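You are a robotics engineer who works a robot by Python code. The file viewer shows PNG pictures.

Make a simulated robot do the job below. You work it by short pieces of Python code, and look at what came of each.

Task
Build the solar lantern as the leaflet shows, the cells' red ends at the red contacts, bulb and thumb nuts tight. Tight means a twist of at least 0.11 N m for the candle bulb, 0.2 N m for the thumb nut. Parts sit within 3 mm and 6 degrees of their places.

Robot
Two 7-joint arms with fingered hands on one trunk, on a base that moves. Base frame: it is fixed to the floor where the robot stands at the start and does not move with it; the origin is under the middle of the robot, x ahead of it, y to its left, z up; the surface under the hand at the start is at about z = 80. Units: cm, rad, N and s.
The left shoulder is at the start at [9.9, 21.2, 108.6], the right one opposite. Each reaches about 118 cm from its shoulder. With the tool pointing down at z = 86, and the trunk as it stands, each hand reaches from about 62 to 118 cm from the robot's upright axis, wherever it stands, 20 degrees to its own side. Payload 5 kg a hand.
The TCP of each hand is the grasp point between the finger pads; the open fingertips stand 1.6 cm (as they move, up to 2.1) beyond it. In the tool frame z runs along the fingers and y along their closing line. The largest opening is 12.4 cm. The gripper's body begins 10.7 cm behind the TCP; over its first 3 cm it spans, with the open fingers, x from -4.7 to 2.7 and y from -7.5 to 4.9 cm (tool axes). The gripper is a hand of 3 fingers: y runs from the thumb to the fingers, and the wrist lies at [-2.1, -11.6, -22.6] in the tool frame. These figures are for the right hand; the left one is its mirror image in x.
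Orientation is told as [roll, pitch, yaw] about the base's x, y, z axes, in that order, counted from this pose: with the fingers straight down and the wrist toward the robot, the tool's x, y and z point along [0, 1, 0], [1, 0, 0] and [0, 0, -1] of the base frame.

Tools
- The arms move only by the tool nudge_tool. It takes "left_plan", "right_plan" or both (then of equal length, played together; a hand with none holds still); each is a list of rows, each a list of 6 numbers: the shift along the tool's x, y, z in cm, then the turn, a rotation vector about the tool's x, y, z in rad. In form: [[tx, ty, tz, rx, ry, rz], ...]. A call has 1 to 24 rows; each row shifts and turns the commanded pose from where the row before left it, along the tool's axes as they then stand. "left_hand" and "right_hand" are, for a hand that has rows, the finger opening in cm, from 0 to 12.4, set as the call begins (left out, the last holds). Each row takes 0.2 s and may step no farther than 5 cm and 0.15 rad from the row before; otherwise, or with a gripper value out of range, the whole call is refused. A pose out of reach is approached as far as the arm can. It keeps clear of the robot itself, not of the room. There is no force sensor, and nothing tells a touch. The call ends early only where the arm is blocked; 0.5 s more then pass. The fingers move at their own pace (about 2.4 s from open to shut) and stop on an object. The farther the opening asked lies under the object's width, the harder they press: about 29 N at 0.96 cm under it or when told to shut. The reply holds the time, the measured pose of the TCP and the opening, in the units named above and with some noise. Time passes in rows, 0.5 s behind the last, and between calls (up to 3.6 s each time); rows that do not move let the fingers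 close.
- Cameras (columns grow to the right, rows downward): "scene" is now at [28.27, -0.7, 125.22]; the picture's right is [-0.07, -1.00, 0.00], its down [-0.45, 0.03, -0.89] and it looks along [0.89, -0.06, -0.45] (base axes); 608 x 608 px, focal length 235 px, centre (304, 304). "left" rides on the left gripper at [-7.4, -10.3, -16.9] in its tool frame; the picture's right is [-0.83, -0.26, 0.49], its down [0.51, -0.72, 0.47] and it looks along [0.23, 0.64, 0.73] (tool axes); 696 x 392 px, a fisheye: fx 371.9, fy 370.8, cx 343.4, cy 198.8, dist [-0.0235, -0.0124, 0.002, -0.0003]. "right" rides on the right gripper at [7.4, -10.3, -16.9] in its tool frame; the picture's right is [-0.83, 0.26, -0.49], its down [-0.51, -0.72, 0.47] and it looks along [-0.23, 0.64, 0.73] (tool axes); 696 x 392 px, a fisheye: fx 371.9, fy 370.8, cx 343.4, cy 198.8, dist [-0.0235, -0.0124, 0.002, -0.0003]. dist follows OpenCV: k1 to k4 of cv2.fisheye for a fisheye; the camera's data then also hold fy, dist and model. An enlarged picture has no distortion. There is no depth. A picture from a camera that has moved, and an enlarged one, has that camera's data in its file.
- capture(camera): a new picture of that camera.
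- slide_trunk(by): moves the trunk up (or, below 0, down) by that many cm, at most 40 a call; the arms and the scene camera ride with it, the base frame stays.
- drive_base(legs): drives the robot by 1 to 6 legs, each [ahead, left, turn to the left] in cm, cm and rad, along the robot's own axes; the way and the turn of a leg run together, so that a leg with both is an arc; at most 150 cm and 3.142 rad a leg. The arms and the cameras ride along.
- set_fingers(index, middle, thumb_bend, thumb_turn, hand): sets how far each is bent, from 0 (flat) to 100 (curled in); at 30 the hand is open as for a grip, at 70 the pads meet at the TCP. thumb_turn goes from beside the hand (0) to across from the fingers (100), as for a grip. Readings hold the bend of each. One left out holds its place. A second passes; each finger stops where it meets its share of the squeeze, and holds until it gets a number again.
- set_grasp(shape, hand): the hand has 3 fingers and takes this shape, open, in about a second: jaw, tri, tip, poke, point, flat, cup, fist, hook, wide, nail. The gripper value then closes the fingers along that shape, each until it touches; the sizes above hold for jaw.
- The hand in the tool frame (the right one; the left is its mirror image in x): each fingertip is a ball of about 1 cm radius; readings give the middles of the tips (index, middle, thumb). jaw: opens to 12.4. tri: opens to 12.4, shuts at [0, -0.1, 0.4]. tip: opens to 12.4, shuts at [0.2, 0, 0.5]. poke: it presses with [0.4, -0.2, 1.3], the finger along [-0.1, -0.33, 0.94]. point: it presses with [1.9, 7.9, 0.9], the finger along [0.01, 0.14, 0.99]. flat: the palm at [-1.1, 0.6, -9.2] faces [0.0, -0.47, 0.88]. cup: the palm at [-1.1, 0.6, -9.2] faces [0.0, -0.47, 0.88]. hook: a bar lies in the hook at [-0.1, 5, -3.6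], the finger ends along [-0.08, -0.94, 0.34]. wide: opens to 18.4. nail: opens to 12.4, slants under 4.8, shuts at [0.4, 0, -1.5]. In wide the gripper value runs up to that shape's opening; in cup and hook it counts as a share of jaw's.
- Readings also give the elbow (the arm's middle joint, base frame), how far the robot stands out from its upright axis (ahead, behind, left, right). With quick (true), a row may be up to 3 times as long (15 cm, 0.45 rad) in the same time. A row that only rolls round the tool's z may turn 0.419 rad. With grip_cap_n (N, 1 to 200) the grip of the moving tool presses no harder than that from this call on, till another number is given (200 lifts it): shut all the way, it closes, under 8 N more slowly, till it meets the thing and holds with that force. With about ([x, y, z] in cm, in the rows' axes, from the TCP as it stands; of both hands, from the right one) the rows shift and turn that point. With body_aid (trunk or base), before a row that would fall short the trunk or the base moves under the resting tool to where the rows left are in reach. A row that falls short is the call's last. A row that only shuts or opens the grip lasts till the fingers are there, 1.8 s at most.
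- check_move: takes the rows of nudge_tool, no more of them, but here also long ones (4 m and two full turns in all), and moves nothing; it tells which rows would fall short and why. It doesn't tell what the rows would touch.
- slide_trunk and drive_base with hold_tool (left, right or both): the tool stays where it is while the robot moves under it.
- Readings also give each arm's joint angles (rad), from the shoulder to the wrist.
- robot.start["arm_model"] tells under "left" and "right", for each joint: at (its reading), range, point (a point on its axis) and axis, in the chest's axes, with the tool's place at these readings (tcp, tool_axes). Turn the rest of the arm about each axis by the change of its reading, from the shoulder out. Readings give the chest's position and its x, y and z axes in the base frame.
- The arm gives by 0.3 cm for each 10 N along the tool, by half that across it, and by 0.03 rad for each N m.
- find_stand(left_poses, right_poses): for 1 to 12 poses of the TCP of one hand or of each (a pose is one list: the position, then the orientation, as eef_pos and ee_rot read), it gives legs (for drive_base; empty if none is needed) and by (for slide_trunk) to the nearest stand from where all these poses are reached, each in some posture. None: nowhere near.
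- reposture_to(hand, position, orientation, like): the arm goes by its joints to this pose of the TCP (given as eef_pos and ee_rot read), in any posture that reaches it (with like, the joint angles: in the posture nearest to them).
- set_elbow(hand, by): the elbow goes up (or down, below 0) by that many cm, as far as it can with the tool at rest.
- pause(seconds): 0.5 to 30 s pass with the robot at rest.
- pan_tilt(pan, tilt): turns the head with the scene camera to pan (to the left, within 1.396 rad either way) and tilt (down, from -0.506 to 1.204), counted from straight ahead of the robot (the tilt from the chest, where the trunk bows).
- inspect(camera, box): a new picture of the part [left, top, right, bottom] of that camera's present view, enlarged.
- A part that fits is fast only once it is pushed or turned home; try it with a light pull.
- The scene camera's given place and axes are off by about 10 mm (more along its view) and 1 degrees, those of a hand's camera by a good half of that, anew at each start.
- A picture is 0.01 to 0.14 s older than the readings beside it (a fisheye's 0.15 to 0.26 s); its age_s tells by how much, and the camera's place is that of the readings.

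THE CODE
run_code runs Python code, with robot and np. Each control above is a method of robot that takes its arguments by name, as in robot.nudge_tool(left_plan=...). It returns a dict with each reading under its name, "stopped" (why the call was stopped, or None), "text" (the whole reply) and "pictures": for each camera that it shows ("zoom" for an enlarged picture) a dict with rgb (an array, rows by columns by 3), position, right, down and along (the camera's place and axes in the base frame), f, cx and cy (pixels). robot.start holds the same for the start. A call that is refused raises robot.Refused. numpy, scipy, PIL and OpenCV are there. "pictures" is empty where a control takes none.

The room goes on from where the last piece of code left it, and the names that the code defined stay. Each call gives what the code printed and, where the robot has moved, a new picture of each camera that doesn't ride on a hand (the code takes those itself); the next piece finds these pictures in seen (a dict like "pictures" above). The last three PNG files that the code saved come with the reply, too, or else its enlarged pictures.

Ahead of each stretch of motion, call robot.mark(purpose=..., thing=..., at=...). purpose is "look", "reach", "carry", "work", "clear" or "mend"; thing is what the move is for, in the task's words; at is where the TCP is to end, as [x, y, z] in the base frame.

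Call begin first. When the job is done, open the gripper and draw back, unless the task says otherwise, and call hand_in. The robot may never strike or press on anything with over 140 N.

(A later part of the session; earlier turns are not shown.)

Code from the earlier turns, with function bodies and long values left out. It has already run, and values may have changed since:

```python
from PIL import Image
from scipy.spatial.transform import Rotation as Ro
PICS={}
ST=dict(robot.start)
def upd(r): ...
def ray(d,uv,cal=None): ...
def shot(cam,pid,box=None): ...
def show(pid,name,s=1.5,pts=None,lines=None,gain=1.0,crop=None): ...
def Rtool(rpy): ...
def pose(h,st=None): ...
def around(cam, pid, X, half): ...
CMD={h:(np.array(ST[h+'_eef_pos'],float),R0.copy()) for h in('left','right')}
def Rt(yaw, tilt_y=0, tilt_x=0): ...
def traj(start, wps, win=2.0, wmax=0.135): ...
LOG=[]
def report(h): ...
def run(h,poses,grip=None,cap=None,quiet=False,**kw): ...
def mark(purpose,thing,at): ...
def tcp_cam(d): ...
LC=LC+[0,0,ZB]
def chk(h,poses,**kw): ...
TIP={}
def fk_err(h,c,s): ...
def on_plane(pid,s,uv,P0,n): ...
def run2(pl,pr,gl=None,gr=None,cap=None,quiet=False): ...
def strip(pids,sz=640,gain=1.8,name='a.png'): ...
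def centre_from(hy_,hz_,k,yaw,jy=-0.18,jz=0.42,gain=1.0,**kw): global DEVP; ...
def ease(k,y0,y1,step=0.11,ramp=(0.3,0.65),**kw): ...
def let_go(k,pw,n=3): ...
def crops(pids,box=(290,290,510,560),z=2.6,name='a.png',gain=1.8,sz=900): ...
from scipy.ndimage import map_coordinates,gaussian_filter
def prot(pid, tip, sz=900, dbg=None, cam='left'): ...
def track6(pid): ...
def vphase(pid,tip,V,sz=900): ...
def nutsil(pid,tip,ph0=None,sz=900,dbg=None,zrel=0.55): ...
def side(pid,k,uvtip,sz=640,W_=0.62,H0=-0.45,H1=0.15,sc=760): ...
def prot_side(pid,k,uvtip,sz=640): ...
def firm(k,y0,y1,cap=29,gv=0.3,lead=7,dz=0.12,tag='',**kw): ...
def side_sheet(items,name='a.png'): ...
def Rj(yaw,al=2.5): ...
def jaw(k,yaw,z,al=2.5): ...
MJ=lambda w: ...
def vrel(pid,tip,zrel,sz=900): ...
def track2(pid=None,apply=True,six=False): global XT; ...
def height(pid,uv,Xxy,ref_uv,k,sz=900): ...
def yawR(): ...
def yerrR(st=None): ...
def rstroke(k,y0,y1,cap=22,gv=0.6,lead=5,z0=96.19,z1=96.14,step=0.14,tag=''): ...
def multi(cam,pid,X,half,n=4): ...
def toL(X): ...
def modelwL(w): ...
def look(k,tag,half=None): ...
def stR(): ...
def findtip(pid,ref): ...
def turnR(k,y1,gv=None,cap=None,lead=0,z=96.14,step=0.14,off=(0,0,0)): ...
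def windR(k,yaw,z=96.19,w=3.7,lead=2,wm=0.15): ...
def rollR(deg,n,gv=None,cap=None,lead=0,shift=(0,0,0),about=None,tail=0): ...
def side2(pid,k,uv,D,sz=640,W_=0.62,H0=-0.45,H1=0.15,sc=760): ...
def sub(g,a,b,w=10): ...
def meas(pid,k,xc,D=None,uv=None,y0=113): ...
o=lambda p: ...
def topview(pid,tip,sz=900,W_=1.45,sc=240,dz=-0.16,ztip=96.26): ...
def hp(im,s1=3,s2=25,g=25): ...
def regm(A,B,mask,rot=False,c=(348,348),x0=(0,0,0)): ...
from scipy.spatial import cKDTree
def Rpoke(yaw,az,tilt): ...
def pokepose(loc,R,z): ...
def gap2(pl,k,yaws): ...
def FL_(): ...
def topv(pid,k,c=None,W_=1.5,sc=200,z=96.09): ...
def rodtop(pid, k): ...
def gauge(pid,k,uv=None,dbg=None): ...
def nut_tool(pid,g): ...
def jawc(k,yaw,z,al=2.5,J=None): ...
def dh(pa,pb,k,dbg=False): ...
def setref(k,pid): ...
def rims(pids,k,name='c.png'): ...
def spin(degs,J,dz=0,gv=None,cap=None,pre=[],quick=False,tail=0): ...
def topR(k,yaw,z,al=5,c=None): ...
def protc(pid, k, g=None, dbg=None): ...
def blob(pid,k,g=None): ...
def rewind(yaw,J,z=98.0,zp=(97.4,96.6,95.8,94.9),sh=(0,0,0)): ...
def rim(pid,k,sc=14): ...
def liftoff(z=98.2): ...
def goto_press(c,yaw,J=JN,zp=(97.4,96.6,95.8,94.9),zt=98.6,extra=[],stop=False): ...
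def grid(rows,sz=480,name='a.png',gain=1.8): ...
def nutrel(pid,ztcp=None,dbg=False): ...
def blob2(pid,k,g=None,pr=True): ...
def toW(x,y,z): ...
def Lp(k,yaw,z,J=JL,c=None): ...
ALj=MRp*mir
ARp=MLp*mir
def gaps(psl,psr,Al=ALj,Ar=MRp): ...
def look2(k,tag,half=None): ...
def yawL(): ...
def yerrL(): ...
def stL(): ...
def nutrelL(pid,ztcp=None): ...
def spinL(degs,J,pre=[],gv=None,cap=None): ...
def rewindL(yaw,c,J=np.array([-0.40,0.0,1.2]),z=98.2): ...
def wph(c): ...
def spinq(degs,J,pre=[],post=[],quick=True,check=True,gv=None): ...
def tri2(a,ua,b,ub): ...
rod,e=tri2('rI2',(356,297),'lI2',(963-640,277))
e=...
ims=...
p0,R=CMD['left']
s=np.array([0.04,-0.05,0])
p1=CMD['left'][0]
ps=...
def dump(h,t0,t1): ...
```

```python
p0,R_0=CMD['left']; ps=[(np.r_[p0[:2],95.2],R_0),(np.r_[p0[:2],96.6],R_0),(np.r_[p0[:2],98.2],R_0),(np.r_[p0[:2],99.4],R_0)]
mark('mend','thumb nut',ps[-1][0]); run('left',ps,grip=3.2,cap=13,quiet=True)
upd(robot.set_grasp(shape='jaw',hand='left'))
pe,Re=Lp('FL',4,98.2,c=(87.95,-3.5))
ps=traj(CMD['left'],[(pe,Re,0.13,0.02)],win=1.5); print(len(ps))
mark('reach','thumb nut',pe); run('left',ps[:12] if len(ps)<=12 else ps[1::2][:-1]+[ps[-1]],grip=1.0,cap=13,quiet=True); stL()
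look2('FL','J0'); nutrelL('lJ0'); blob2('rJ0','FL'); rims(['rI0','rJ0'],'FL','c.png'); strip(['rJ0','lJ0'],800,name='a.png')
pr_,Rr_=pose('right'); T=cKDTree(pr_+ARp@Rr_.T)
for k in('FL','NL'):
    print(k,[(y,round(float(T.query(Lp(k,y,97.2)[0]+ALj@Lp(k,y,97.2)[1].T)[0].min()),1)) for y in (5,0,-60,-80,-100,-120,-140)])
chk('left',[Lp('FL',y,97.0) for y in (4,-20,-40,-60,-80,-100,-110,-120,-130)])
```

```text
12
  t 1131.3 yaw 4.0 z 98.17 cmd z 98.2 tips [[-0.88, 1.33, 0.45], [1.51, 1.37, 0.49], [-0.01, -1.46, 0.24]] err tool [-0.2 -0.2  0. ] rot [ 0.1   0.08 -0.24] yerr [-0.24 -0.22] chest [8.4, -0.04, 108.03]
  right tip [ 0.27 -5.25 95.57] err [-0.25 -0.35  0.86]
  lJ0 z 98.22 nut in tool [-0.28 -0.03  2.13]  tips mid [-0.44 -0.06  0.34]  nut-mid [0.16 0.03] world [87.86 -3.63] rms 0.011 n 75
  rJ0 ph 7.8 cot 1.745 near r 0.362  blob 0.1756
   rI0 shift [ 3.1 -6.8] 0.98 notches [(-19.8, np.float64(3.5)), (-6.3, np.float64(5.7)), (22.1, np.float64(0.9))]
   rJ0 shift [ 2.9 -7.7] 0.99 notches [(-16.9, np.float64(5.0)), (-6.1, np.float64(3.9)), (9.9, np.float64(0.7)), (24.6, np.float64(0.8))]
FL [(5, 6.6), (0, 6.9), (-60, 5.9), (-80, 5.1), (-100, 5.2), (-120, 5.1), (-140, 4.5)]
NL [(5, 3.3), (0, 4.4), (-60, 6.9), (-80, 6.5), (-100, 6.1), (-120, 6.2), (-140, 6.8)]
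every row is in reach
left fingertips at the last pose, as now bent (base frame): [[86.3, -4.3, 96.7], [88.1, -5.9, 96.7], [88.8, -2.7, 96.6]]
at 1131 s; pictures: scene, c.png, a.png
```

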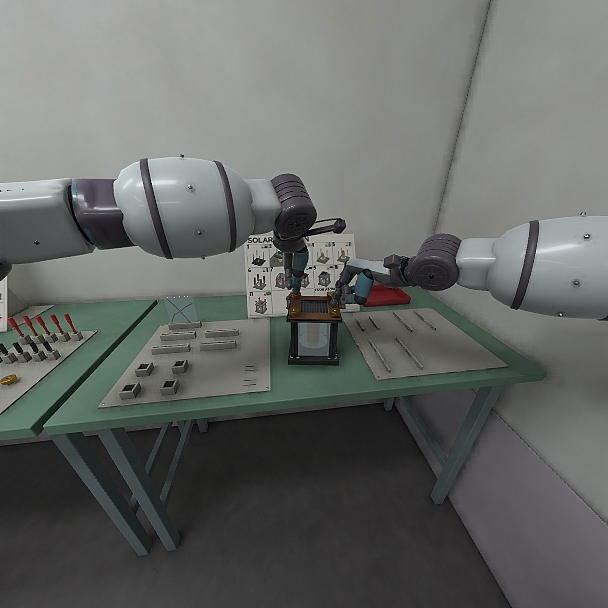

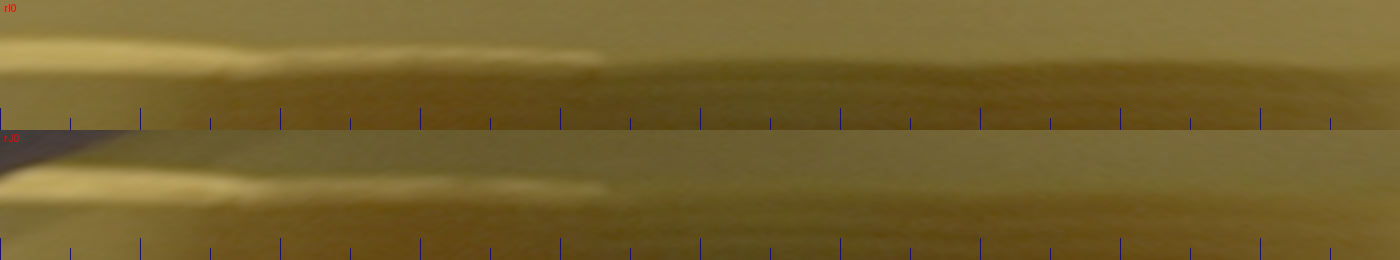

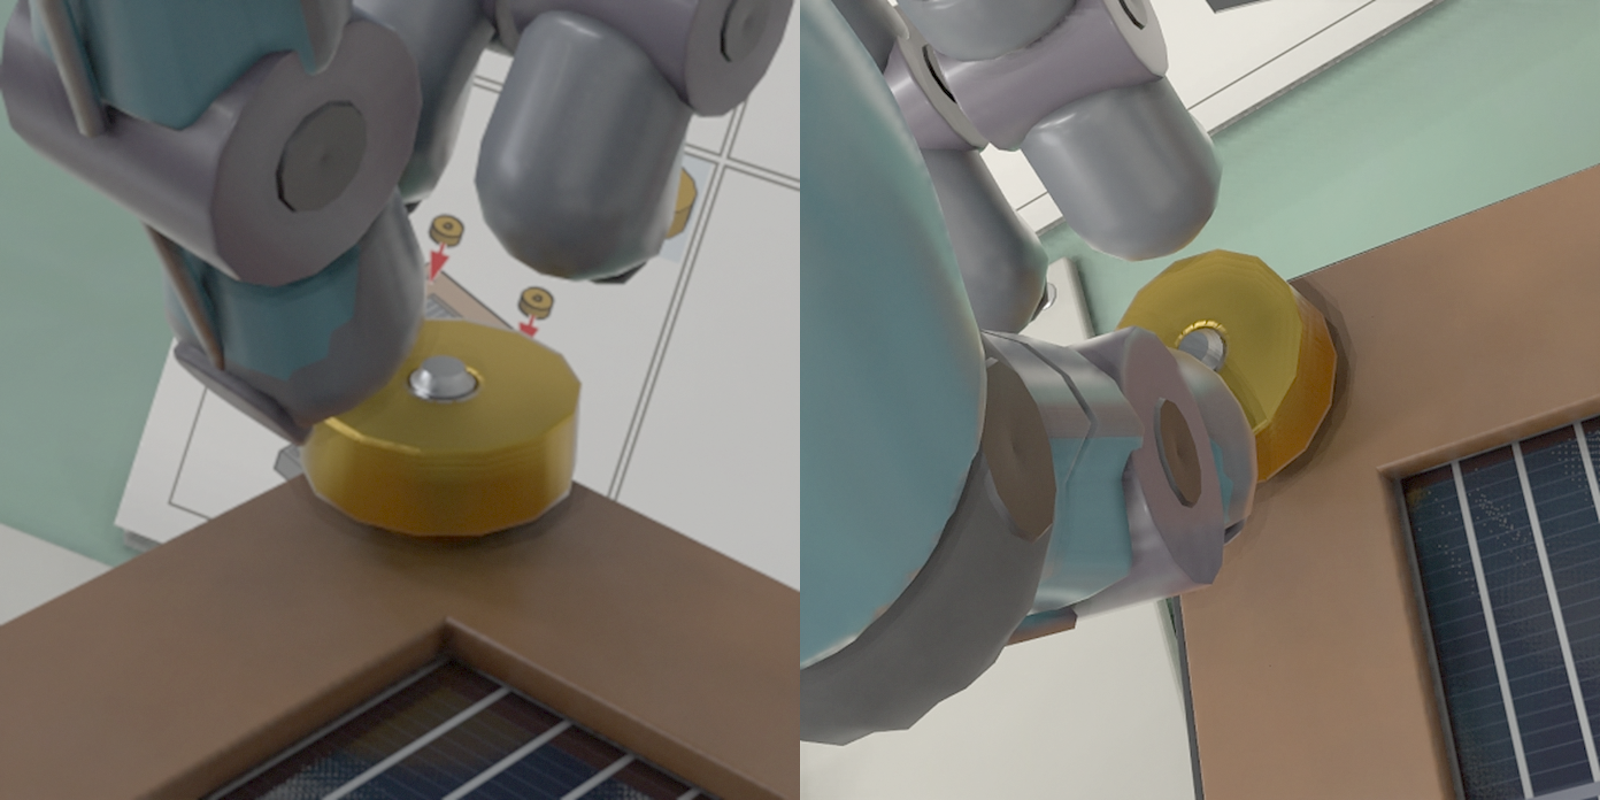

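```python
def biteL(s,cap=13,zend=95.0):
    p0,R=CMD['left']; s=np.array([*s,0.]); P=lambda dx,z:(np.r_[p0[:2],z]+s+np.array([dx,0,0]),R)
    mark('reach','thumb nut',[*p0[:2],97.2]); run('left',[P(0.02,97.6),P(0.07,96.9),P(0.13,96.2)],quiet=True); print('  open z',ST['left_eef_pos'][2],ST['left_fingertips'])
    assert ST['left_eef_pos'][2]<97.45
    mark('work','thumb nut',[*p0[:2],97.2]); run('left',[P(0.17,95.8),P(0.21,95.3),P(0.24,zend)],grip=0,cap=cap,quiet=True); stL(); print(ST['left_bend'],ST['left_width'])
biteL((0.03,0.1))
look2('FL','J1'); nutrelL('lJ1'); strip(['rJ1','lJ1'],800,name='a.png',gain=2.2)
```

```text
open z 97.2 [[-0.98, 1.54, 0.46], [1.58, 1.5, 0.53], [0.03, -1.69, 0.32]]
  t 1133.5 yaw 4.0 z 97.03 cmd z 95.0 tips [[-0.89, 1.3, 0.54], [1.59, 0.67, 0.49], [0.02, -1.11, 0.29]] err tool [-0.29 -0.39 -2.31] rot [-0.34 -0.84 -0.25] yerr [-0.25 -0.14] chest [8.07, 0.02, 108.17]
  right tip [-0.08 -5.06 95.56] err [-0.59 -0.13  0.86]
[68.0, 71.0, 68.0, 100.0] 0.18
  lJ1 z 97.18 nut in tool [-0.31  0.32  1.14]  tips mid [-0.44  0.09  0.42]  nut-mid [0.12 0.23] world [87.97 -3.46] rms 0.063 n 100
at 1134 s; pictures: scene, a.png
```

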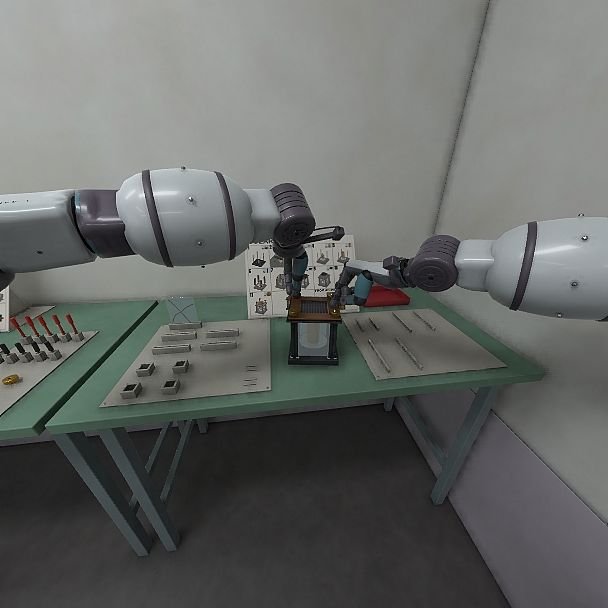

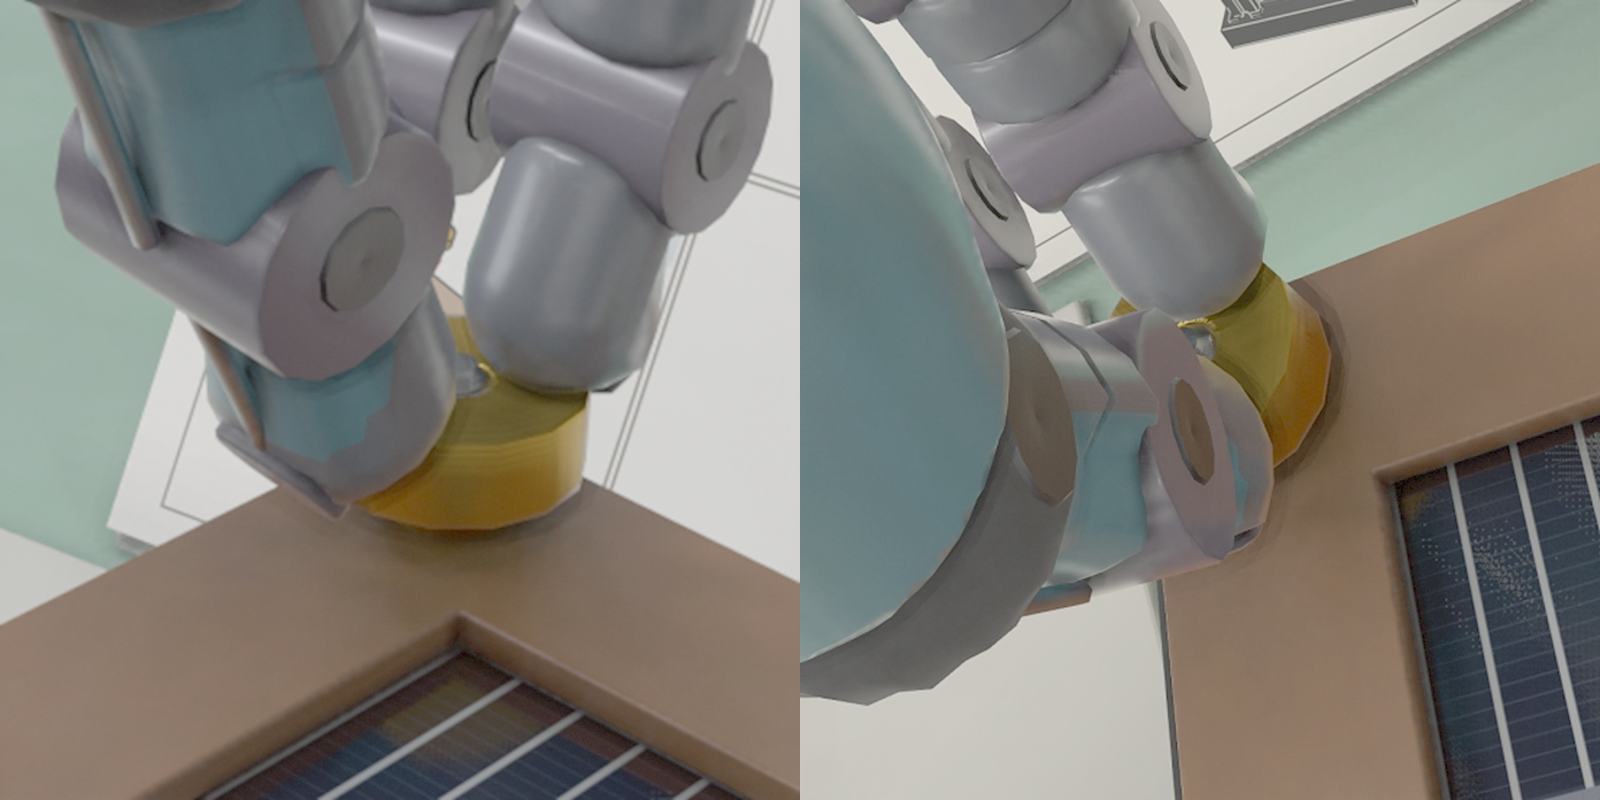

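```python
JL=np.array([-0.38,0.15,1.2])
spinL([7.5]*2,JL,pre=[(0.05,0.04,0.08)]); print(ST['left_bend'])
look2('FL','J2'); nutrelL('lJ2')
g1=gauge('rJ0','FL'); rims(['rJ0','rJ1','rJ2'],'FL','c.png')
grid([['rJ1','lJ1'],['rJ2','lJ2']],sz=640,name='a.png',gain=2.2)
```

```text
t 1135.3 yaw -11.0 z 95.47 cmd z 95.08 tips [[-1.05, 0.91, 0.42], [1.54, 0.19, 0.28], [0.15, 0.4, -0.12]] err tool [ 0.79  0.12 -0.36] rot [ 0.4  -0.35  0.61] yerr [0.61 0.56] chest [8.37, 0.11, 108.39]
  right tip [ 0.29 -5.12 95.52] err [-0.22 -0.22  0.81]
[70.0, 72.0, 73.0, 100.0]
Traceback (most recent call last):
  File "code569", line 3, in <module>
    look2('FL','J2'); nutrelL('lJ2')
                      ~~~~~~~^^^^^^^
  File "code550", line 22, in nutrelL
    s=least_squares(lambda c:np.linalg.norm(P[:,:2]-c,axis=1)-1.28,c0,loss='soft_l1',f_scale=0.03)
  File "code550", line 22, in <lambda>
    s=least_squares(lambda c:np.linalg.norm(P[:,:2]-c,axis=1)-1.28,c0,loss='soft_l1',f_scale=0.03)
                                            ~^^^^^^
IndexError: too many indices for array: array is 1-dimensional, but 2 were indexed
at 1136 s; pictures: scene, 3487_zoom.png, 3489_zoom.png
```

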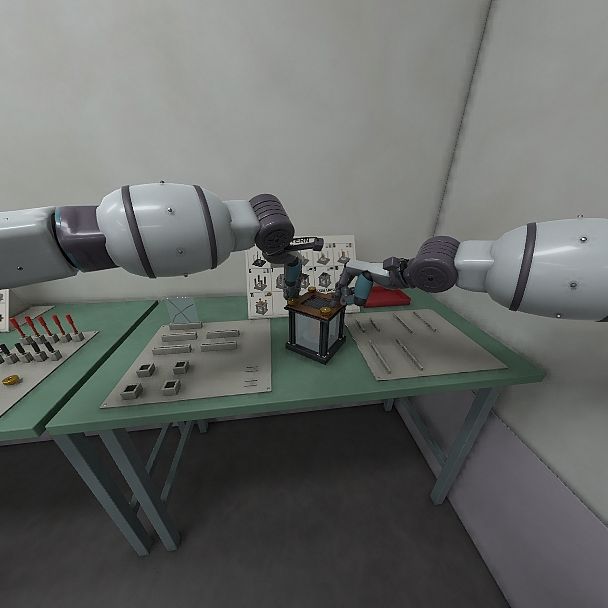

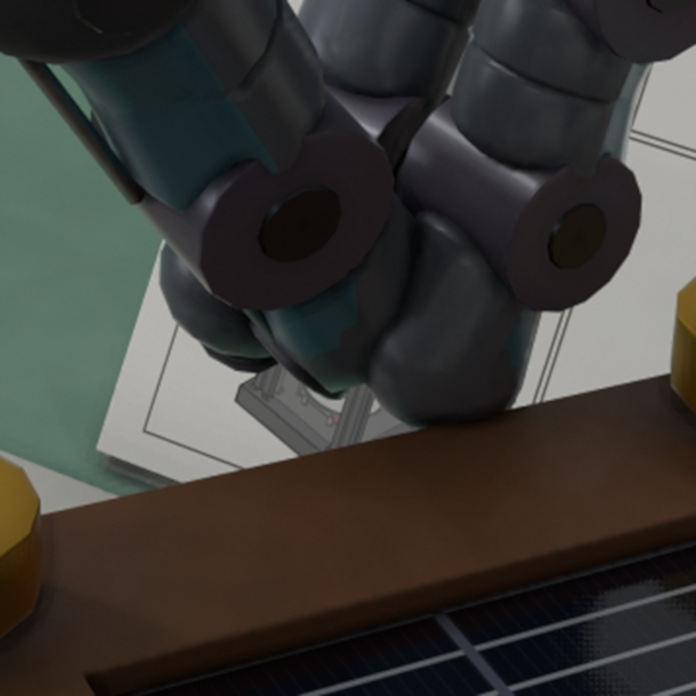

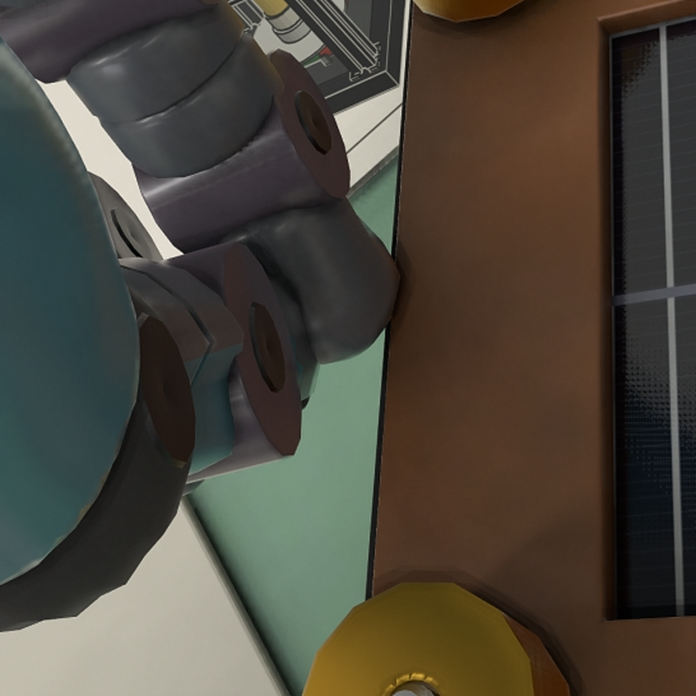

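```python
around('scene','sK',np.array([83,-8,90]),55); shot('right','rK'); shot('left','lK')
strip(['sK'],900,name='a.png'); show('rK','b.png',s=2,gain=1.8); show('lK','c.png',s=2,gain=1.8)
```

```text
at 1140 s; pictures: a.png, b.png, c.png
```

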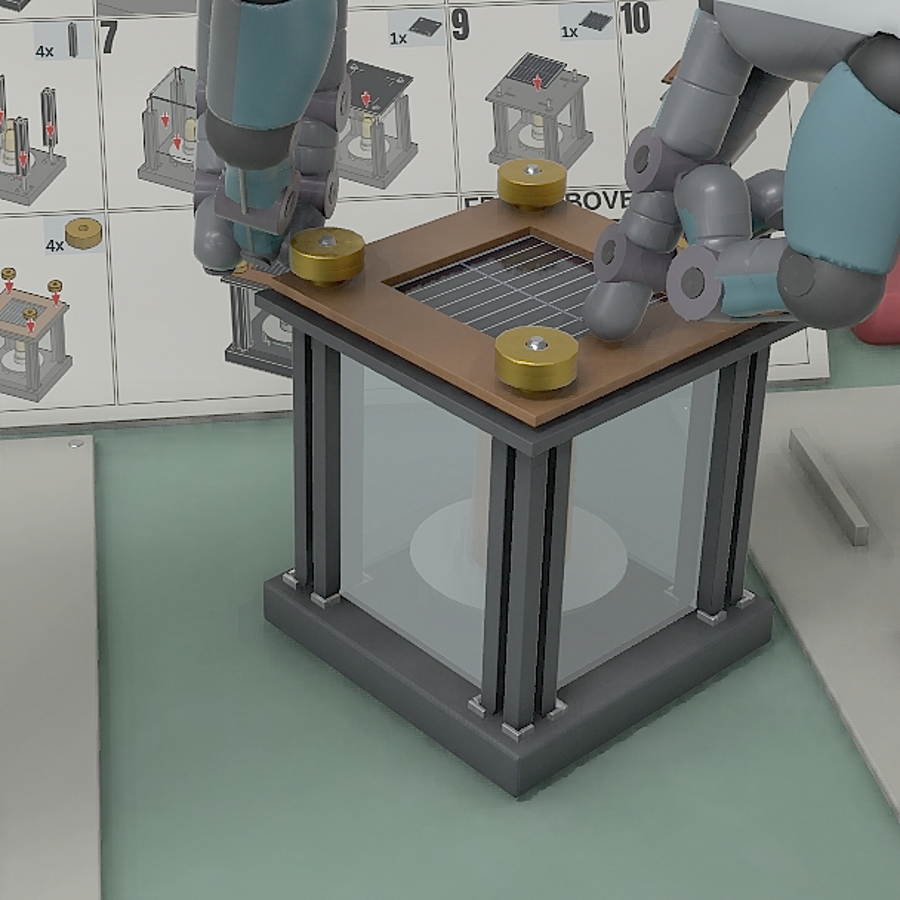

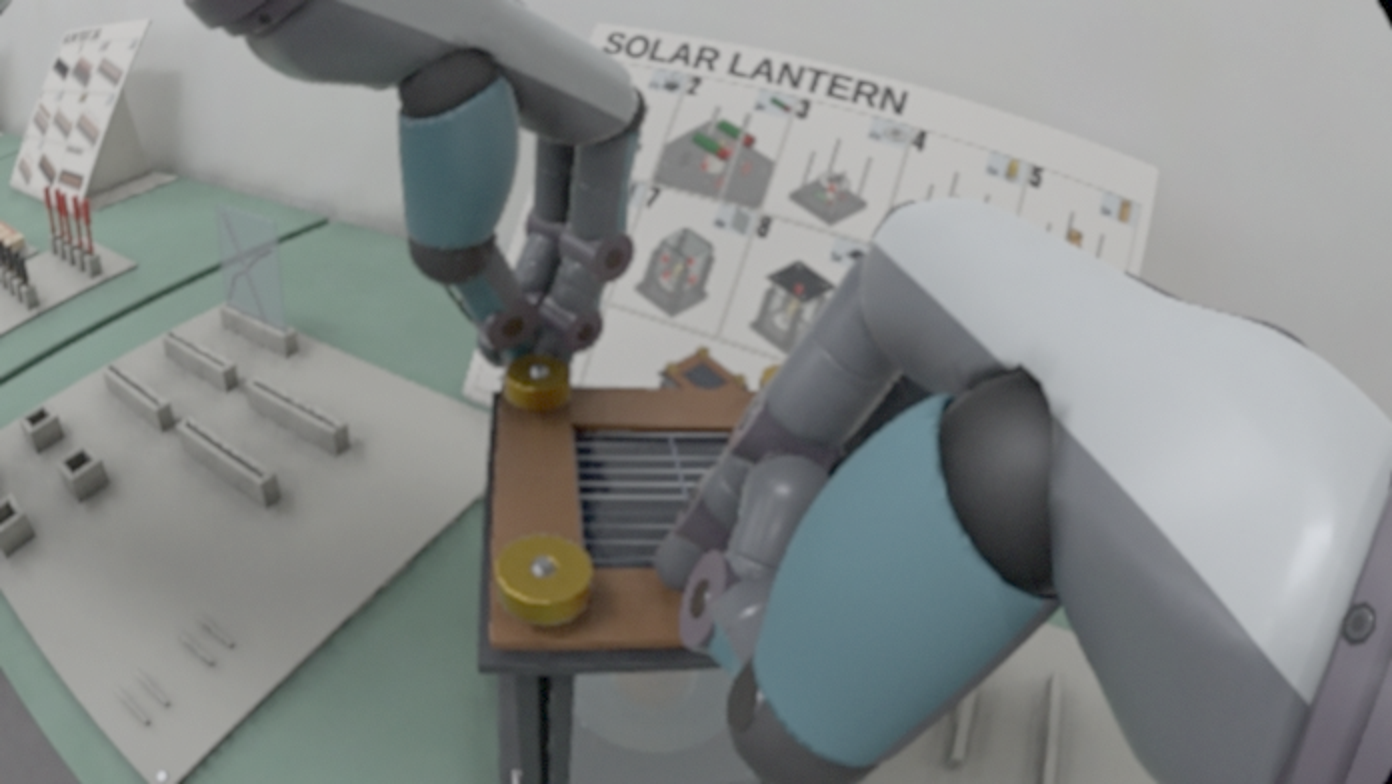

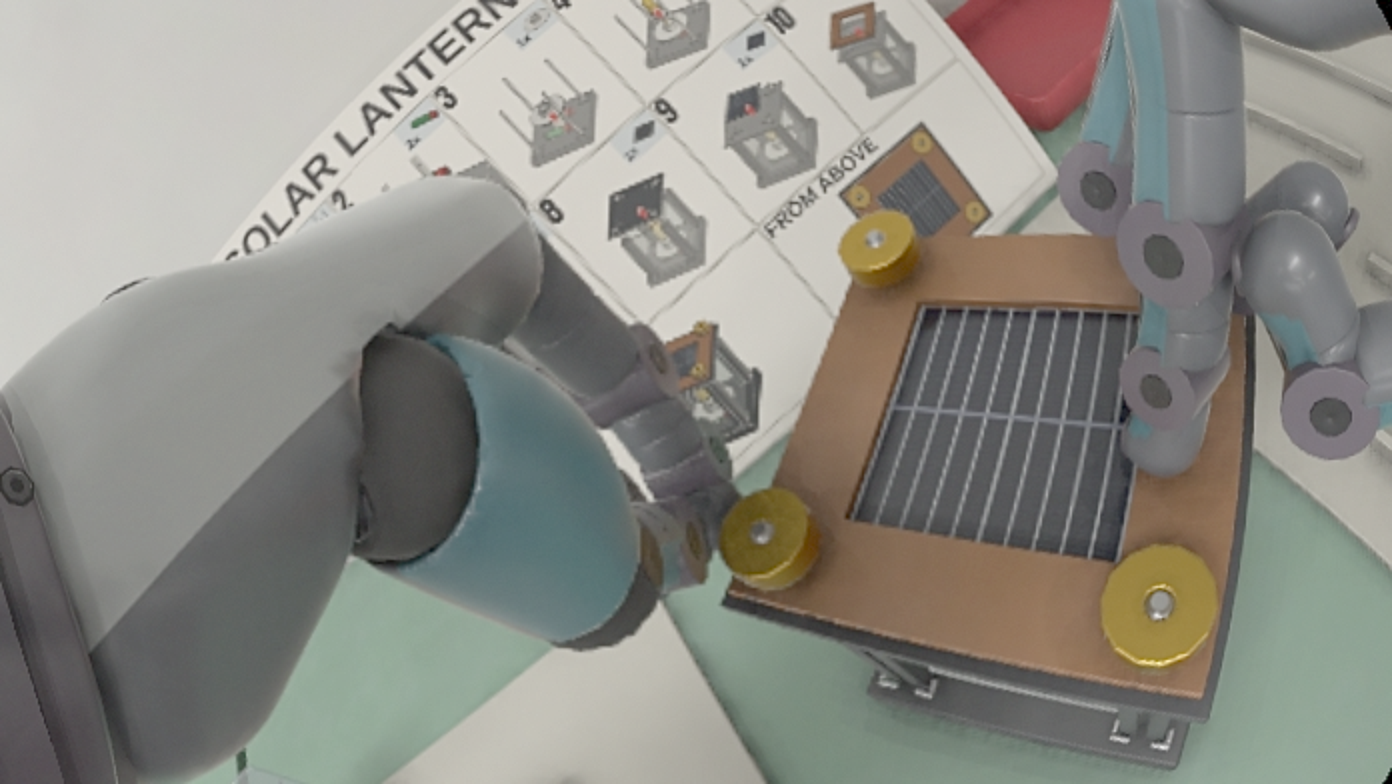

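```python
def up(pid,uv,z):
    o,v=ray(pid,np.array(uv,float)); return (o+v*(z-o[2])/v[2])
def fitL(obs):
    loc=dict(NL=(-5,5),NR=(-5,-5),FL=(5,5),FR=(5,-5))
    A=np.array([loc[k] for k,_ in obs],float); B=np.array([b[:2] for _,b in obs]); a=A-A.mean(0); b=B-B.mean(0)
    th=np.arctan2((a[:,0]*b[:,1]-a[:,1]*b[:,0]).sum(),(a*b).sum()); Rm=np.array([[np.cos(th),-np.sin(th)],[np.sin(th),np.cos(th)]]); c=B.mean(0)-Rm@A.mean(0)
    print('centre',c.round(2),'yaw',np.degrees(th).round(1),'res',np.linalg.norm(A@Rm.T+c-B,axis=1).round(2)); return c,th
obs=[('NL',up('lK',(381,265.5),96.27)),('FL',up('lK',(437.5,119),96.27)),('NR',up('lK',(579.5,301.5),96.27)),('NL',up('rK',(269.5,185.5),96.27)),('NR',up('rK',(271.5,283),96.27))]
print(obs); c,th=fitL(obs)
shot('left','lK2'); shot('right','rK2'); st=PICS['lK2']['st']; print(st['time_s'])
for h in('left','right'):
    p,R=tcp_cam(PICS[h[0]+'K2']); print(h,p,p-CMD[h][0])
show('lK2','a.png',s=2,gain=1.8)
around('left','lK3',obs[0][1],60); around('right','rK3',obs[0][1],50); strip(['lK3','rK3'],800,name='b.png',gain=2.2)
```

```text
[('NL', array([87.174, -4.063, 96.27 ])), ('FL', array([ 93.302, -12.004,  96.27 ])), ('NR', array([ 79.23 , -10.135,  96.27 ])), ('NL', array([86.875, -4.118, 96.27 ])), ('NR', array([ 78.966, -10.11 ,  96.27 ]))]
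centre [ 86.15 -11.07] yaw -52.4 res [0.11 0.15 0.1  0.19 0.18]
1135.3
left [88.686 -2.097 95.381] [0.445 0.812 0.301]
right [ 82.189 -13.672  95.418] [-0.155 -0.19   0.568]
at 1145 s; pictures: a.png, b.png
```

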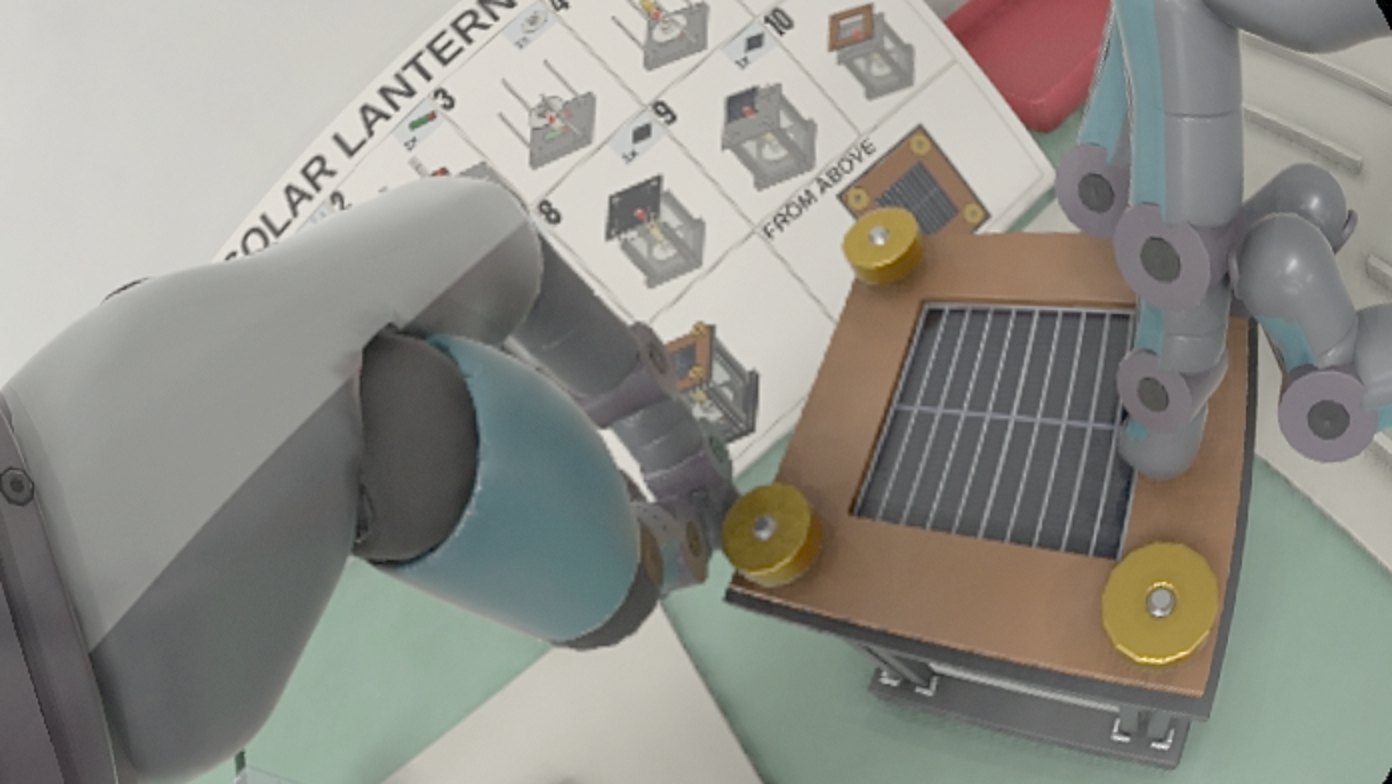

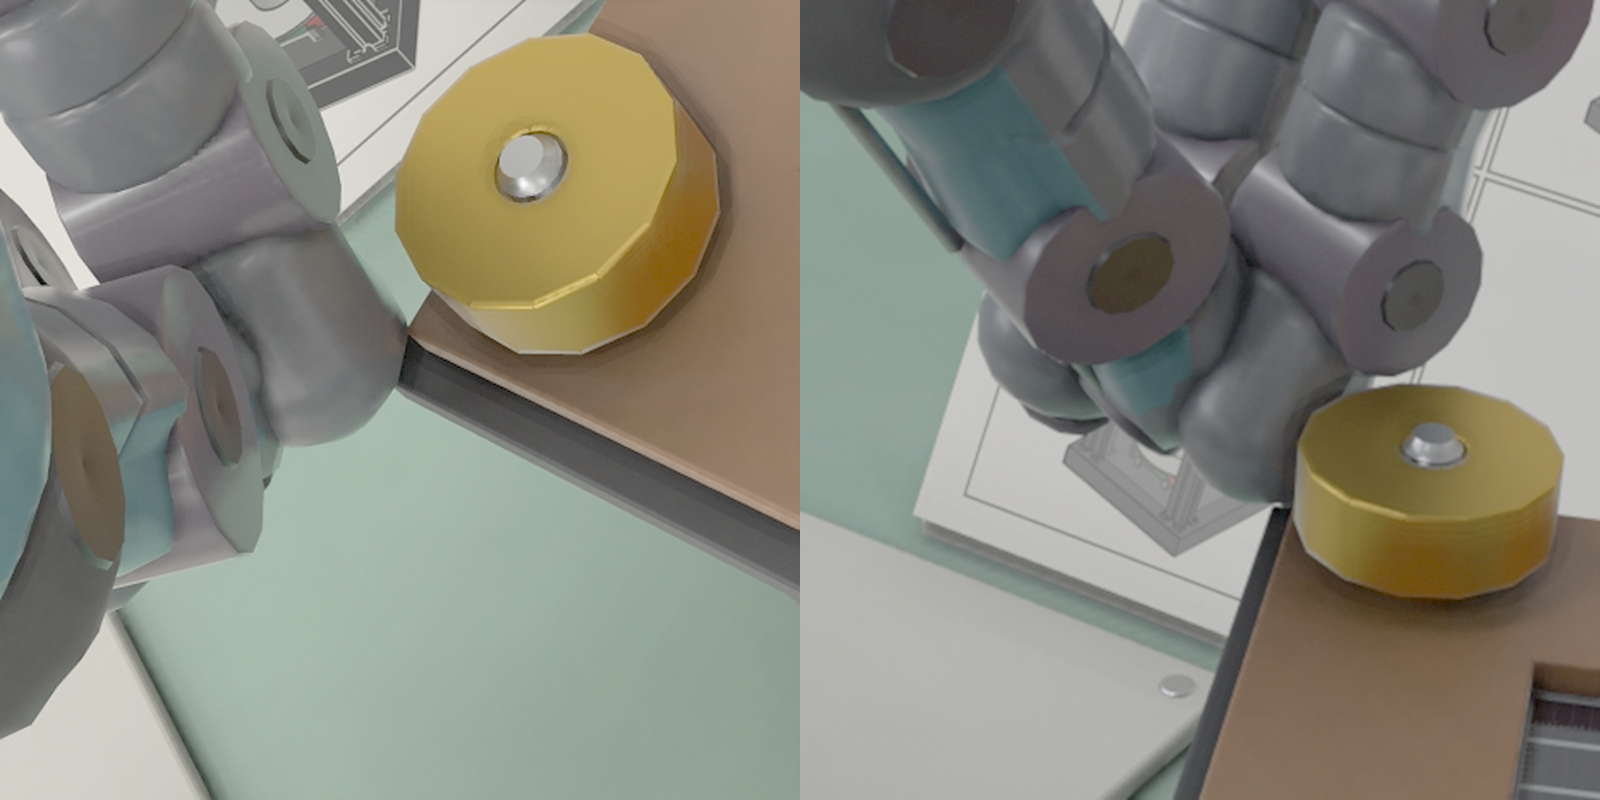

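```python
p0,R=CMD['left']
ps=[(p0+np.array(d),R) for d in ((0.15,0.4,0.1),(0.35,0.9,0.4),(0.5,1.4,1.2),(0.5,1.7,2.6),(0.3,1.6,4.2),(0,1.2,5.4))]
pr0,Rr=CMD['right']; pr=[(pr0+np.array(d),Rr) for d in ((0,0,0),(0,0,0),(0,0,0),(-0.1,-0.1,0.5),(-0.2,-0.3,1.6),(-0.2,-0.8,3.4),(-0.3,-1.6,5.0))]
mark('mend','lantern',ps[-1][0]); run2(ps,pr,quiet=True); report('left'); report('right')
around('scene','sK4',np.array([85,-10,90]),55); shot('left','lK4'); shot('right','rK4'); strip(['sK4'],900,name='a.png'); show('lK4','b.png',s=2,gain=1.8)
```

```text
left t 1147.4 pos [ 88.24  -1.77 100.45] err [-0.001 -0.062 -0.03 ] rot err(deg) [-0.073 -0.379  0.057] w 0.01 stopped None
right t 1147.4 pos [ 82.01 -15.07  99.79] err [-0.035  0.012 -0.061] rot err(deg) [-0.297  0.271  0.093] w 0.02 stopped None
at 1147 s; pictures: scene, a.png, b.png
```

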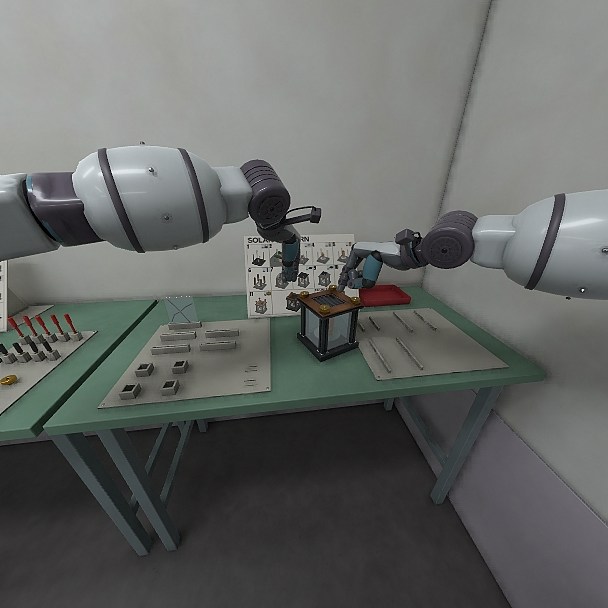

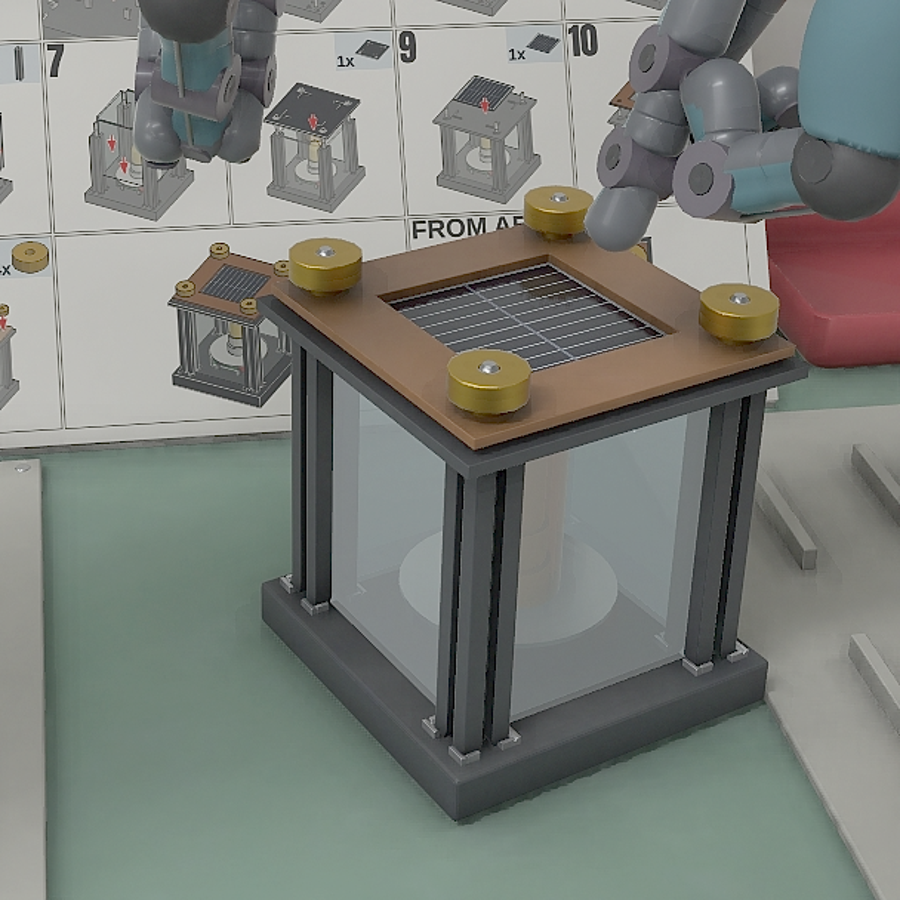

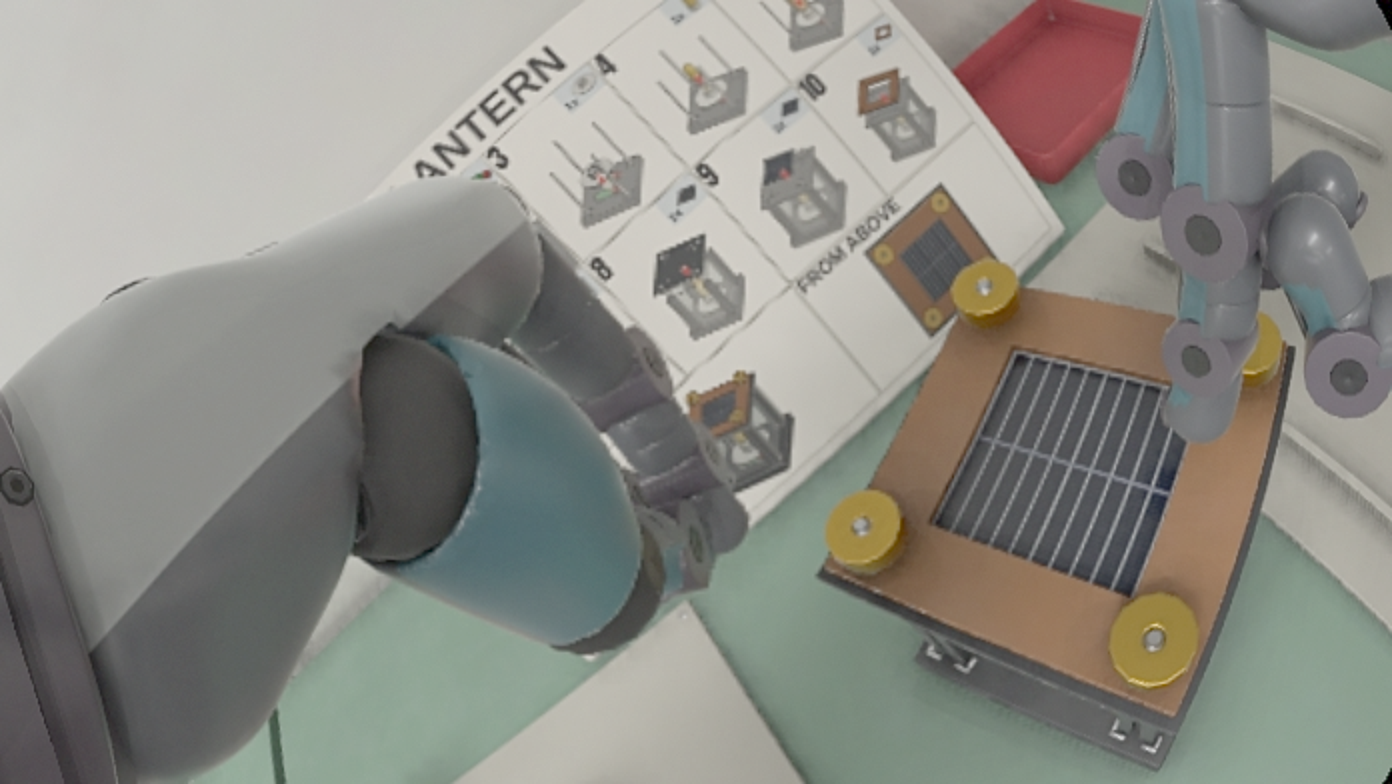

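```python
r=robot.capture(camera='scene'); print(r.get('time_s'), r['text'][:300])
around('scene','sK5',np.array([85,-10,90]),55); shot('left','lK5')
d=np.abs(PICS['sK5']['rgb'].astype(float)-PICS['sK4']['rgb']).mean(2); print(d.mean(),(gaussian_filter(d,2)>15).mean())
obs=[('NL',up('lK4',(431,262),96.27)),('FL',up('lK4',(492,142.5),96.27)),('NR',up('lK4',(577,319.5),96.27))]
c,th=fitL(obs)
s=608/900; obs=[(k,up('sK5',np.array(u)*PICS['sK5']['rgb'].shape[0]/900,96.27)) for k,u in (('NL',(326,250)),('FL',(558,196)),('NR',(489,366)),('FR',(739,297)))]; fitL(obs)
around('scene','sK6',np.array([85,-13,81]),38); strip(['sK6'],1000,name='a.png',gain=2.0)
```

```text
None taken
0.797143712488458 0.0
centre [ 85.88 -12.73] yaw -63.8 res [0.02 0.05 0.06]
centre [ 85.67 -12.52] yaw -63.7 res [0.06 0.03 0.01 0.04]
at 1147 s; pictures: a.png
```

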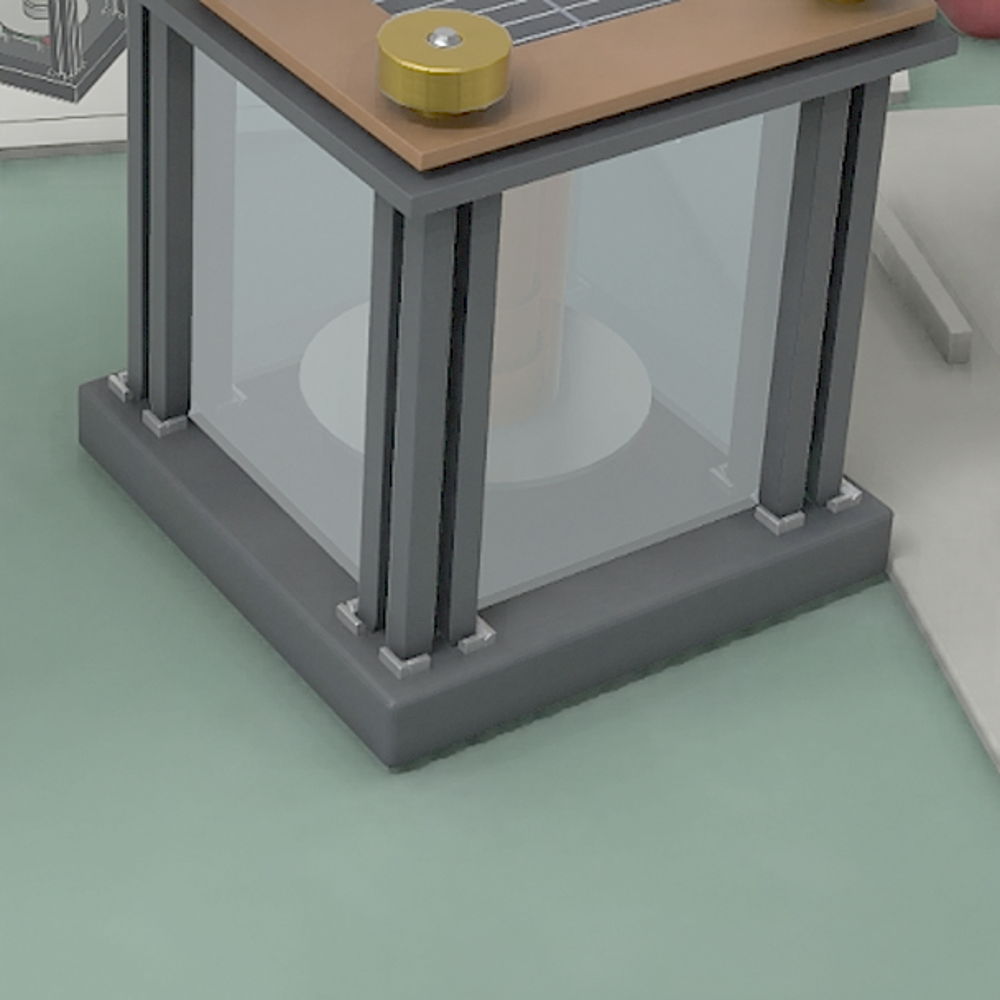

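```python
LC[:2]=[85.8,-12.65]; LY=np.radians(-63.8)
for k,(x,y) in dict(NL=(-5,5),NR=(-5,-5),FL=(5,5),FR=(5,-5)).items(): TIP[k]=toW(x,y,96.26)
V=np.array([78.2,-29.3,95.8]); pr0,Rr=CMD['right']
psr=traj(CMD['right'],[(np.array([79.5,-25,100.3]),Rr,2.2),(V,Rr,2.0)],win=2)
Rg=Rt(-63.8); pg=np.r_[LC[:2]-(Rg@np.array([0.2,0,0]))[:2],101.5]
psl=traj(CMD['left'],[(CMD['left'][0]+np.array([0,0,0.8]),None,0.4),(pg,Rg,1.8)],win=2)
print(len(psl),len(psr),gaps(psl,psr,ALj,ARp))
chk('right',psr); chk('left',psl+[(np.r_[pg[:2],94.0],Rg),(np.array([82,-9,94.6]),Rt(8))])
mark('mend','lantern',pg); run2(psl,psr,gl=12.0,cap=16,quiet=True); upd(robot.set_grasp(shape='wide',hand='left')); report('left'); report('right'); print(ST['left_fingertips'])
shot('right','rL'); show('rL','a.png',s=2,gain=1.8,pts={k:TIP[k] for k in TIP})
for k in ('FR','NR','NL','FL'):
    vals=[]
    for i in range(3):
        around('right','rL%s%d'%(k,i),np.array([*TIP[k][:2],95.9]),(30,33,36)[i])
        try: vals.append(blob2('rL%s%d'%(k,i),k))
        except Exception as e: print(k,e)
strip(['rL%s0'%k for k in ('FR','NR','NL','FL')],480,name='b.png')
```

```text
11 10 [10.9, 12.5, 14.5, 15.7, 15.7, 15.5, 15.0, 14.4, 13.6, 12.7, 12.2]
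every row is in reach
right fingertips at the last pose, as now bent (base frame): [[78.1, -28.7, 95.7], [77.4, -33.4, 100.0], [76.8, -31.3, 100.3]]
every row is in reach
left fingertips at the last pose, as now bent (base frame): [[82.7, -9.9, 94.3], [81.9, -7.6, 94.4], [82.3, -8.8, 94.8]]
left t 1151.1 pos [ 85.53 -12.91 101.61] err [-0.091 -0.172  0.11 ] rot err(deg) [-0.207 -0.229 -0.142] w 18.27 stopped None
right t 1151.1 pos [ 78.18 -29.35  95.79] err [-0.02 -0.05 -0.01] rot err(deg) [-0.297  0.271  0.093] w 0.02 stopped None
[[-0.76, 10.11, -1.92], [1.6, 10.12, -1.72], [-0.05, -10.13, -1.8]]
  rLFR0 ph 22.0 cot 1.680 near r 0.362  blob 0.1596
  rLFR1 ph 22.2 cot 1.680 near r 0.362  blob 0.1592
  rLFR2 ph 21.8 cot 1.680 near r 0.362  blob 0.1597
  rLNR0 ph 15.3 cot 1.925 near r 0.362  blob 0.1599
  rLNR1 ph 17.9 cot 1.925 near r 0.362  blob 0.1601
  rLNR2 ph 17.8 cot 1.926 near r 0.362  blob 0.1594
  rLNL0 ph 6.8 cot 2.543 near r 0.364  blob 0.1610
  rLNL1 ph 7.0 cot 2.543 near r 0.364  blob 0.1620
  rLNL2 ph 6.8 cot 2.542 near r 0.364  blob 0.1611
  rLFL0 ph 5.4 cot 2.364 near r 0.363  blob 0.1642
  rLFL1 ph 5.9 cot 2.364 near r 0.363  blob 0.1638
  rLFL2 ph 5.4 cot 2.364 near r 0.363  blob 0.1630
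at 1151 s; pictures: scene, a.png, b.png
```

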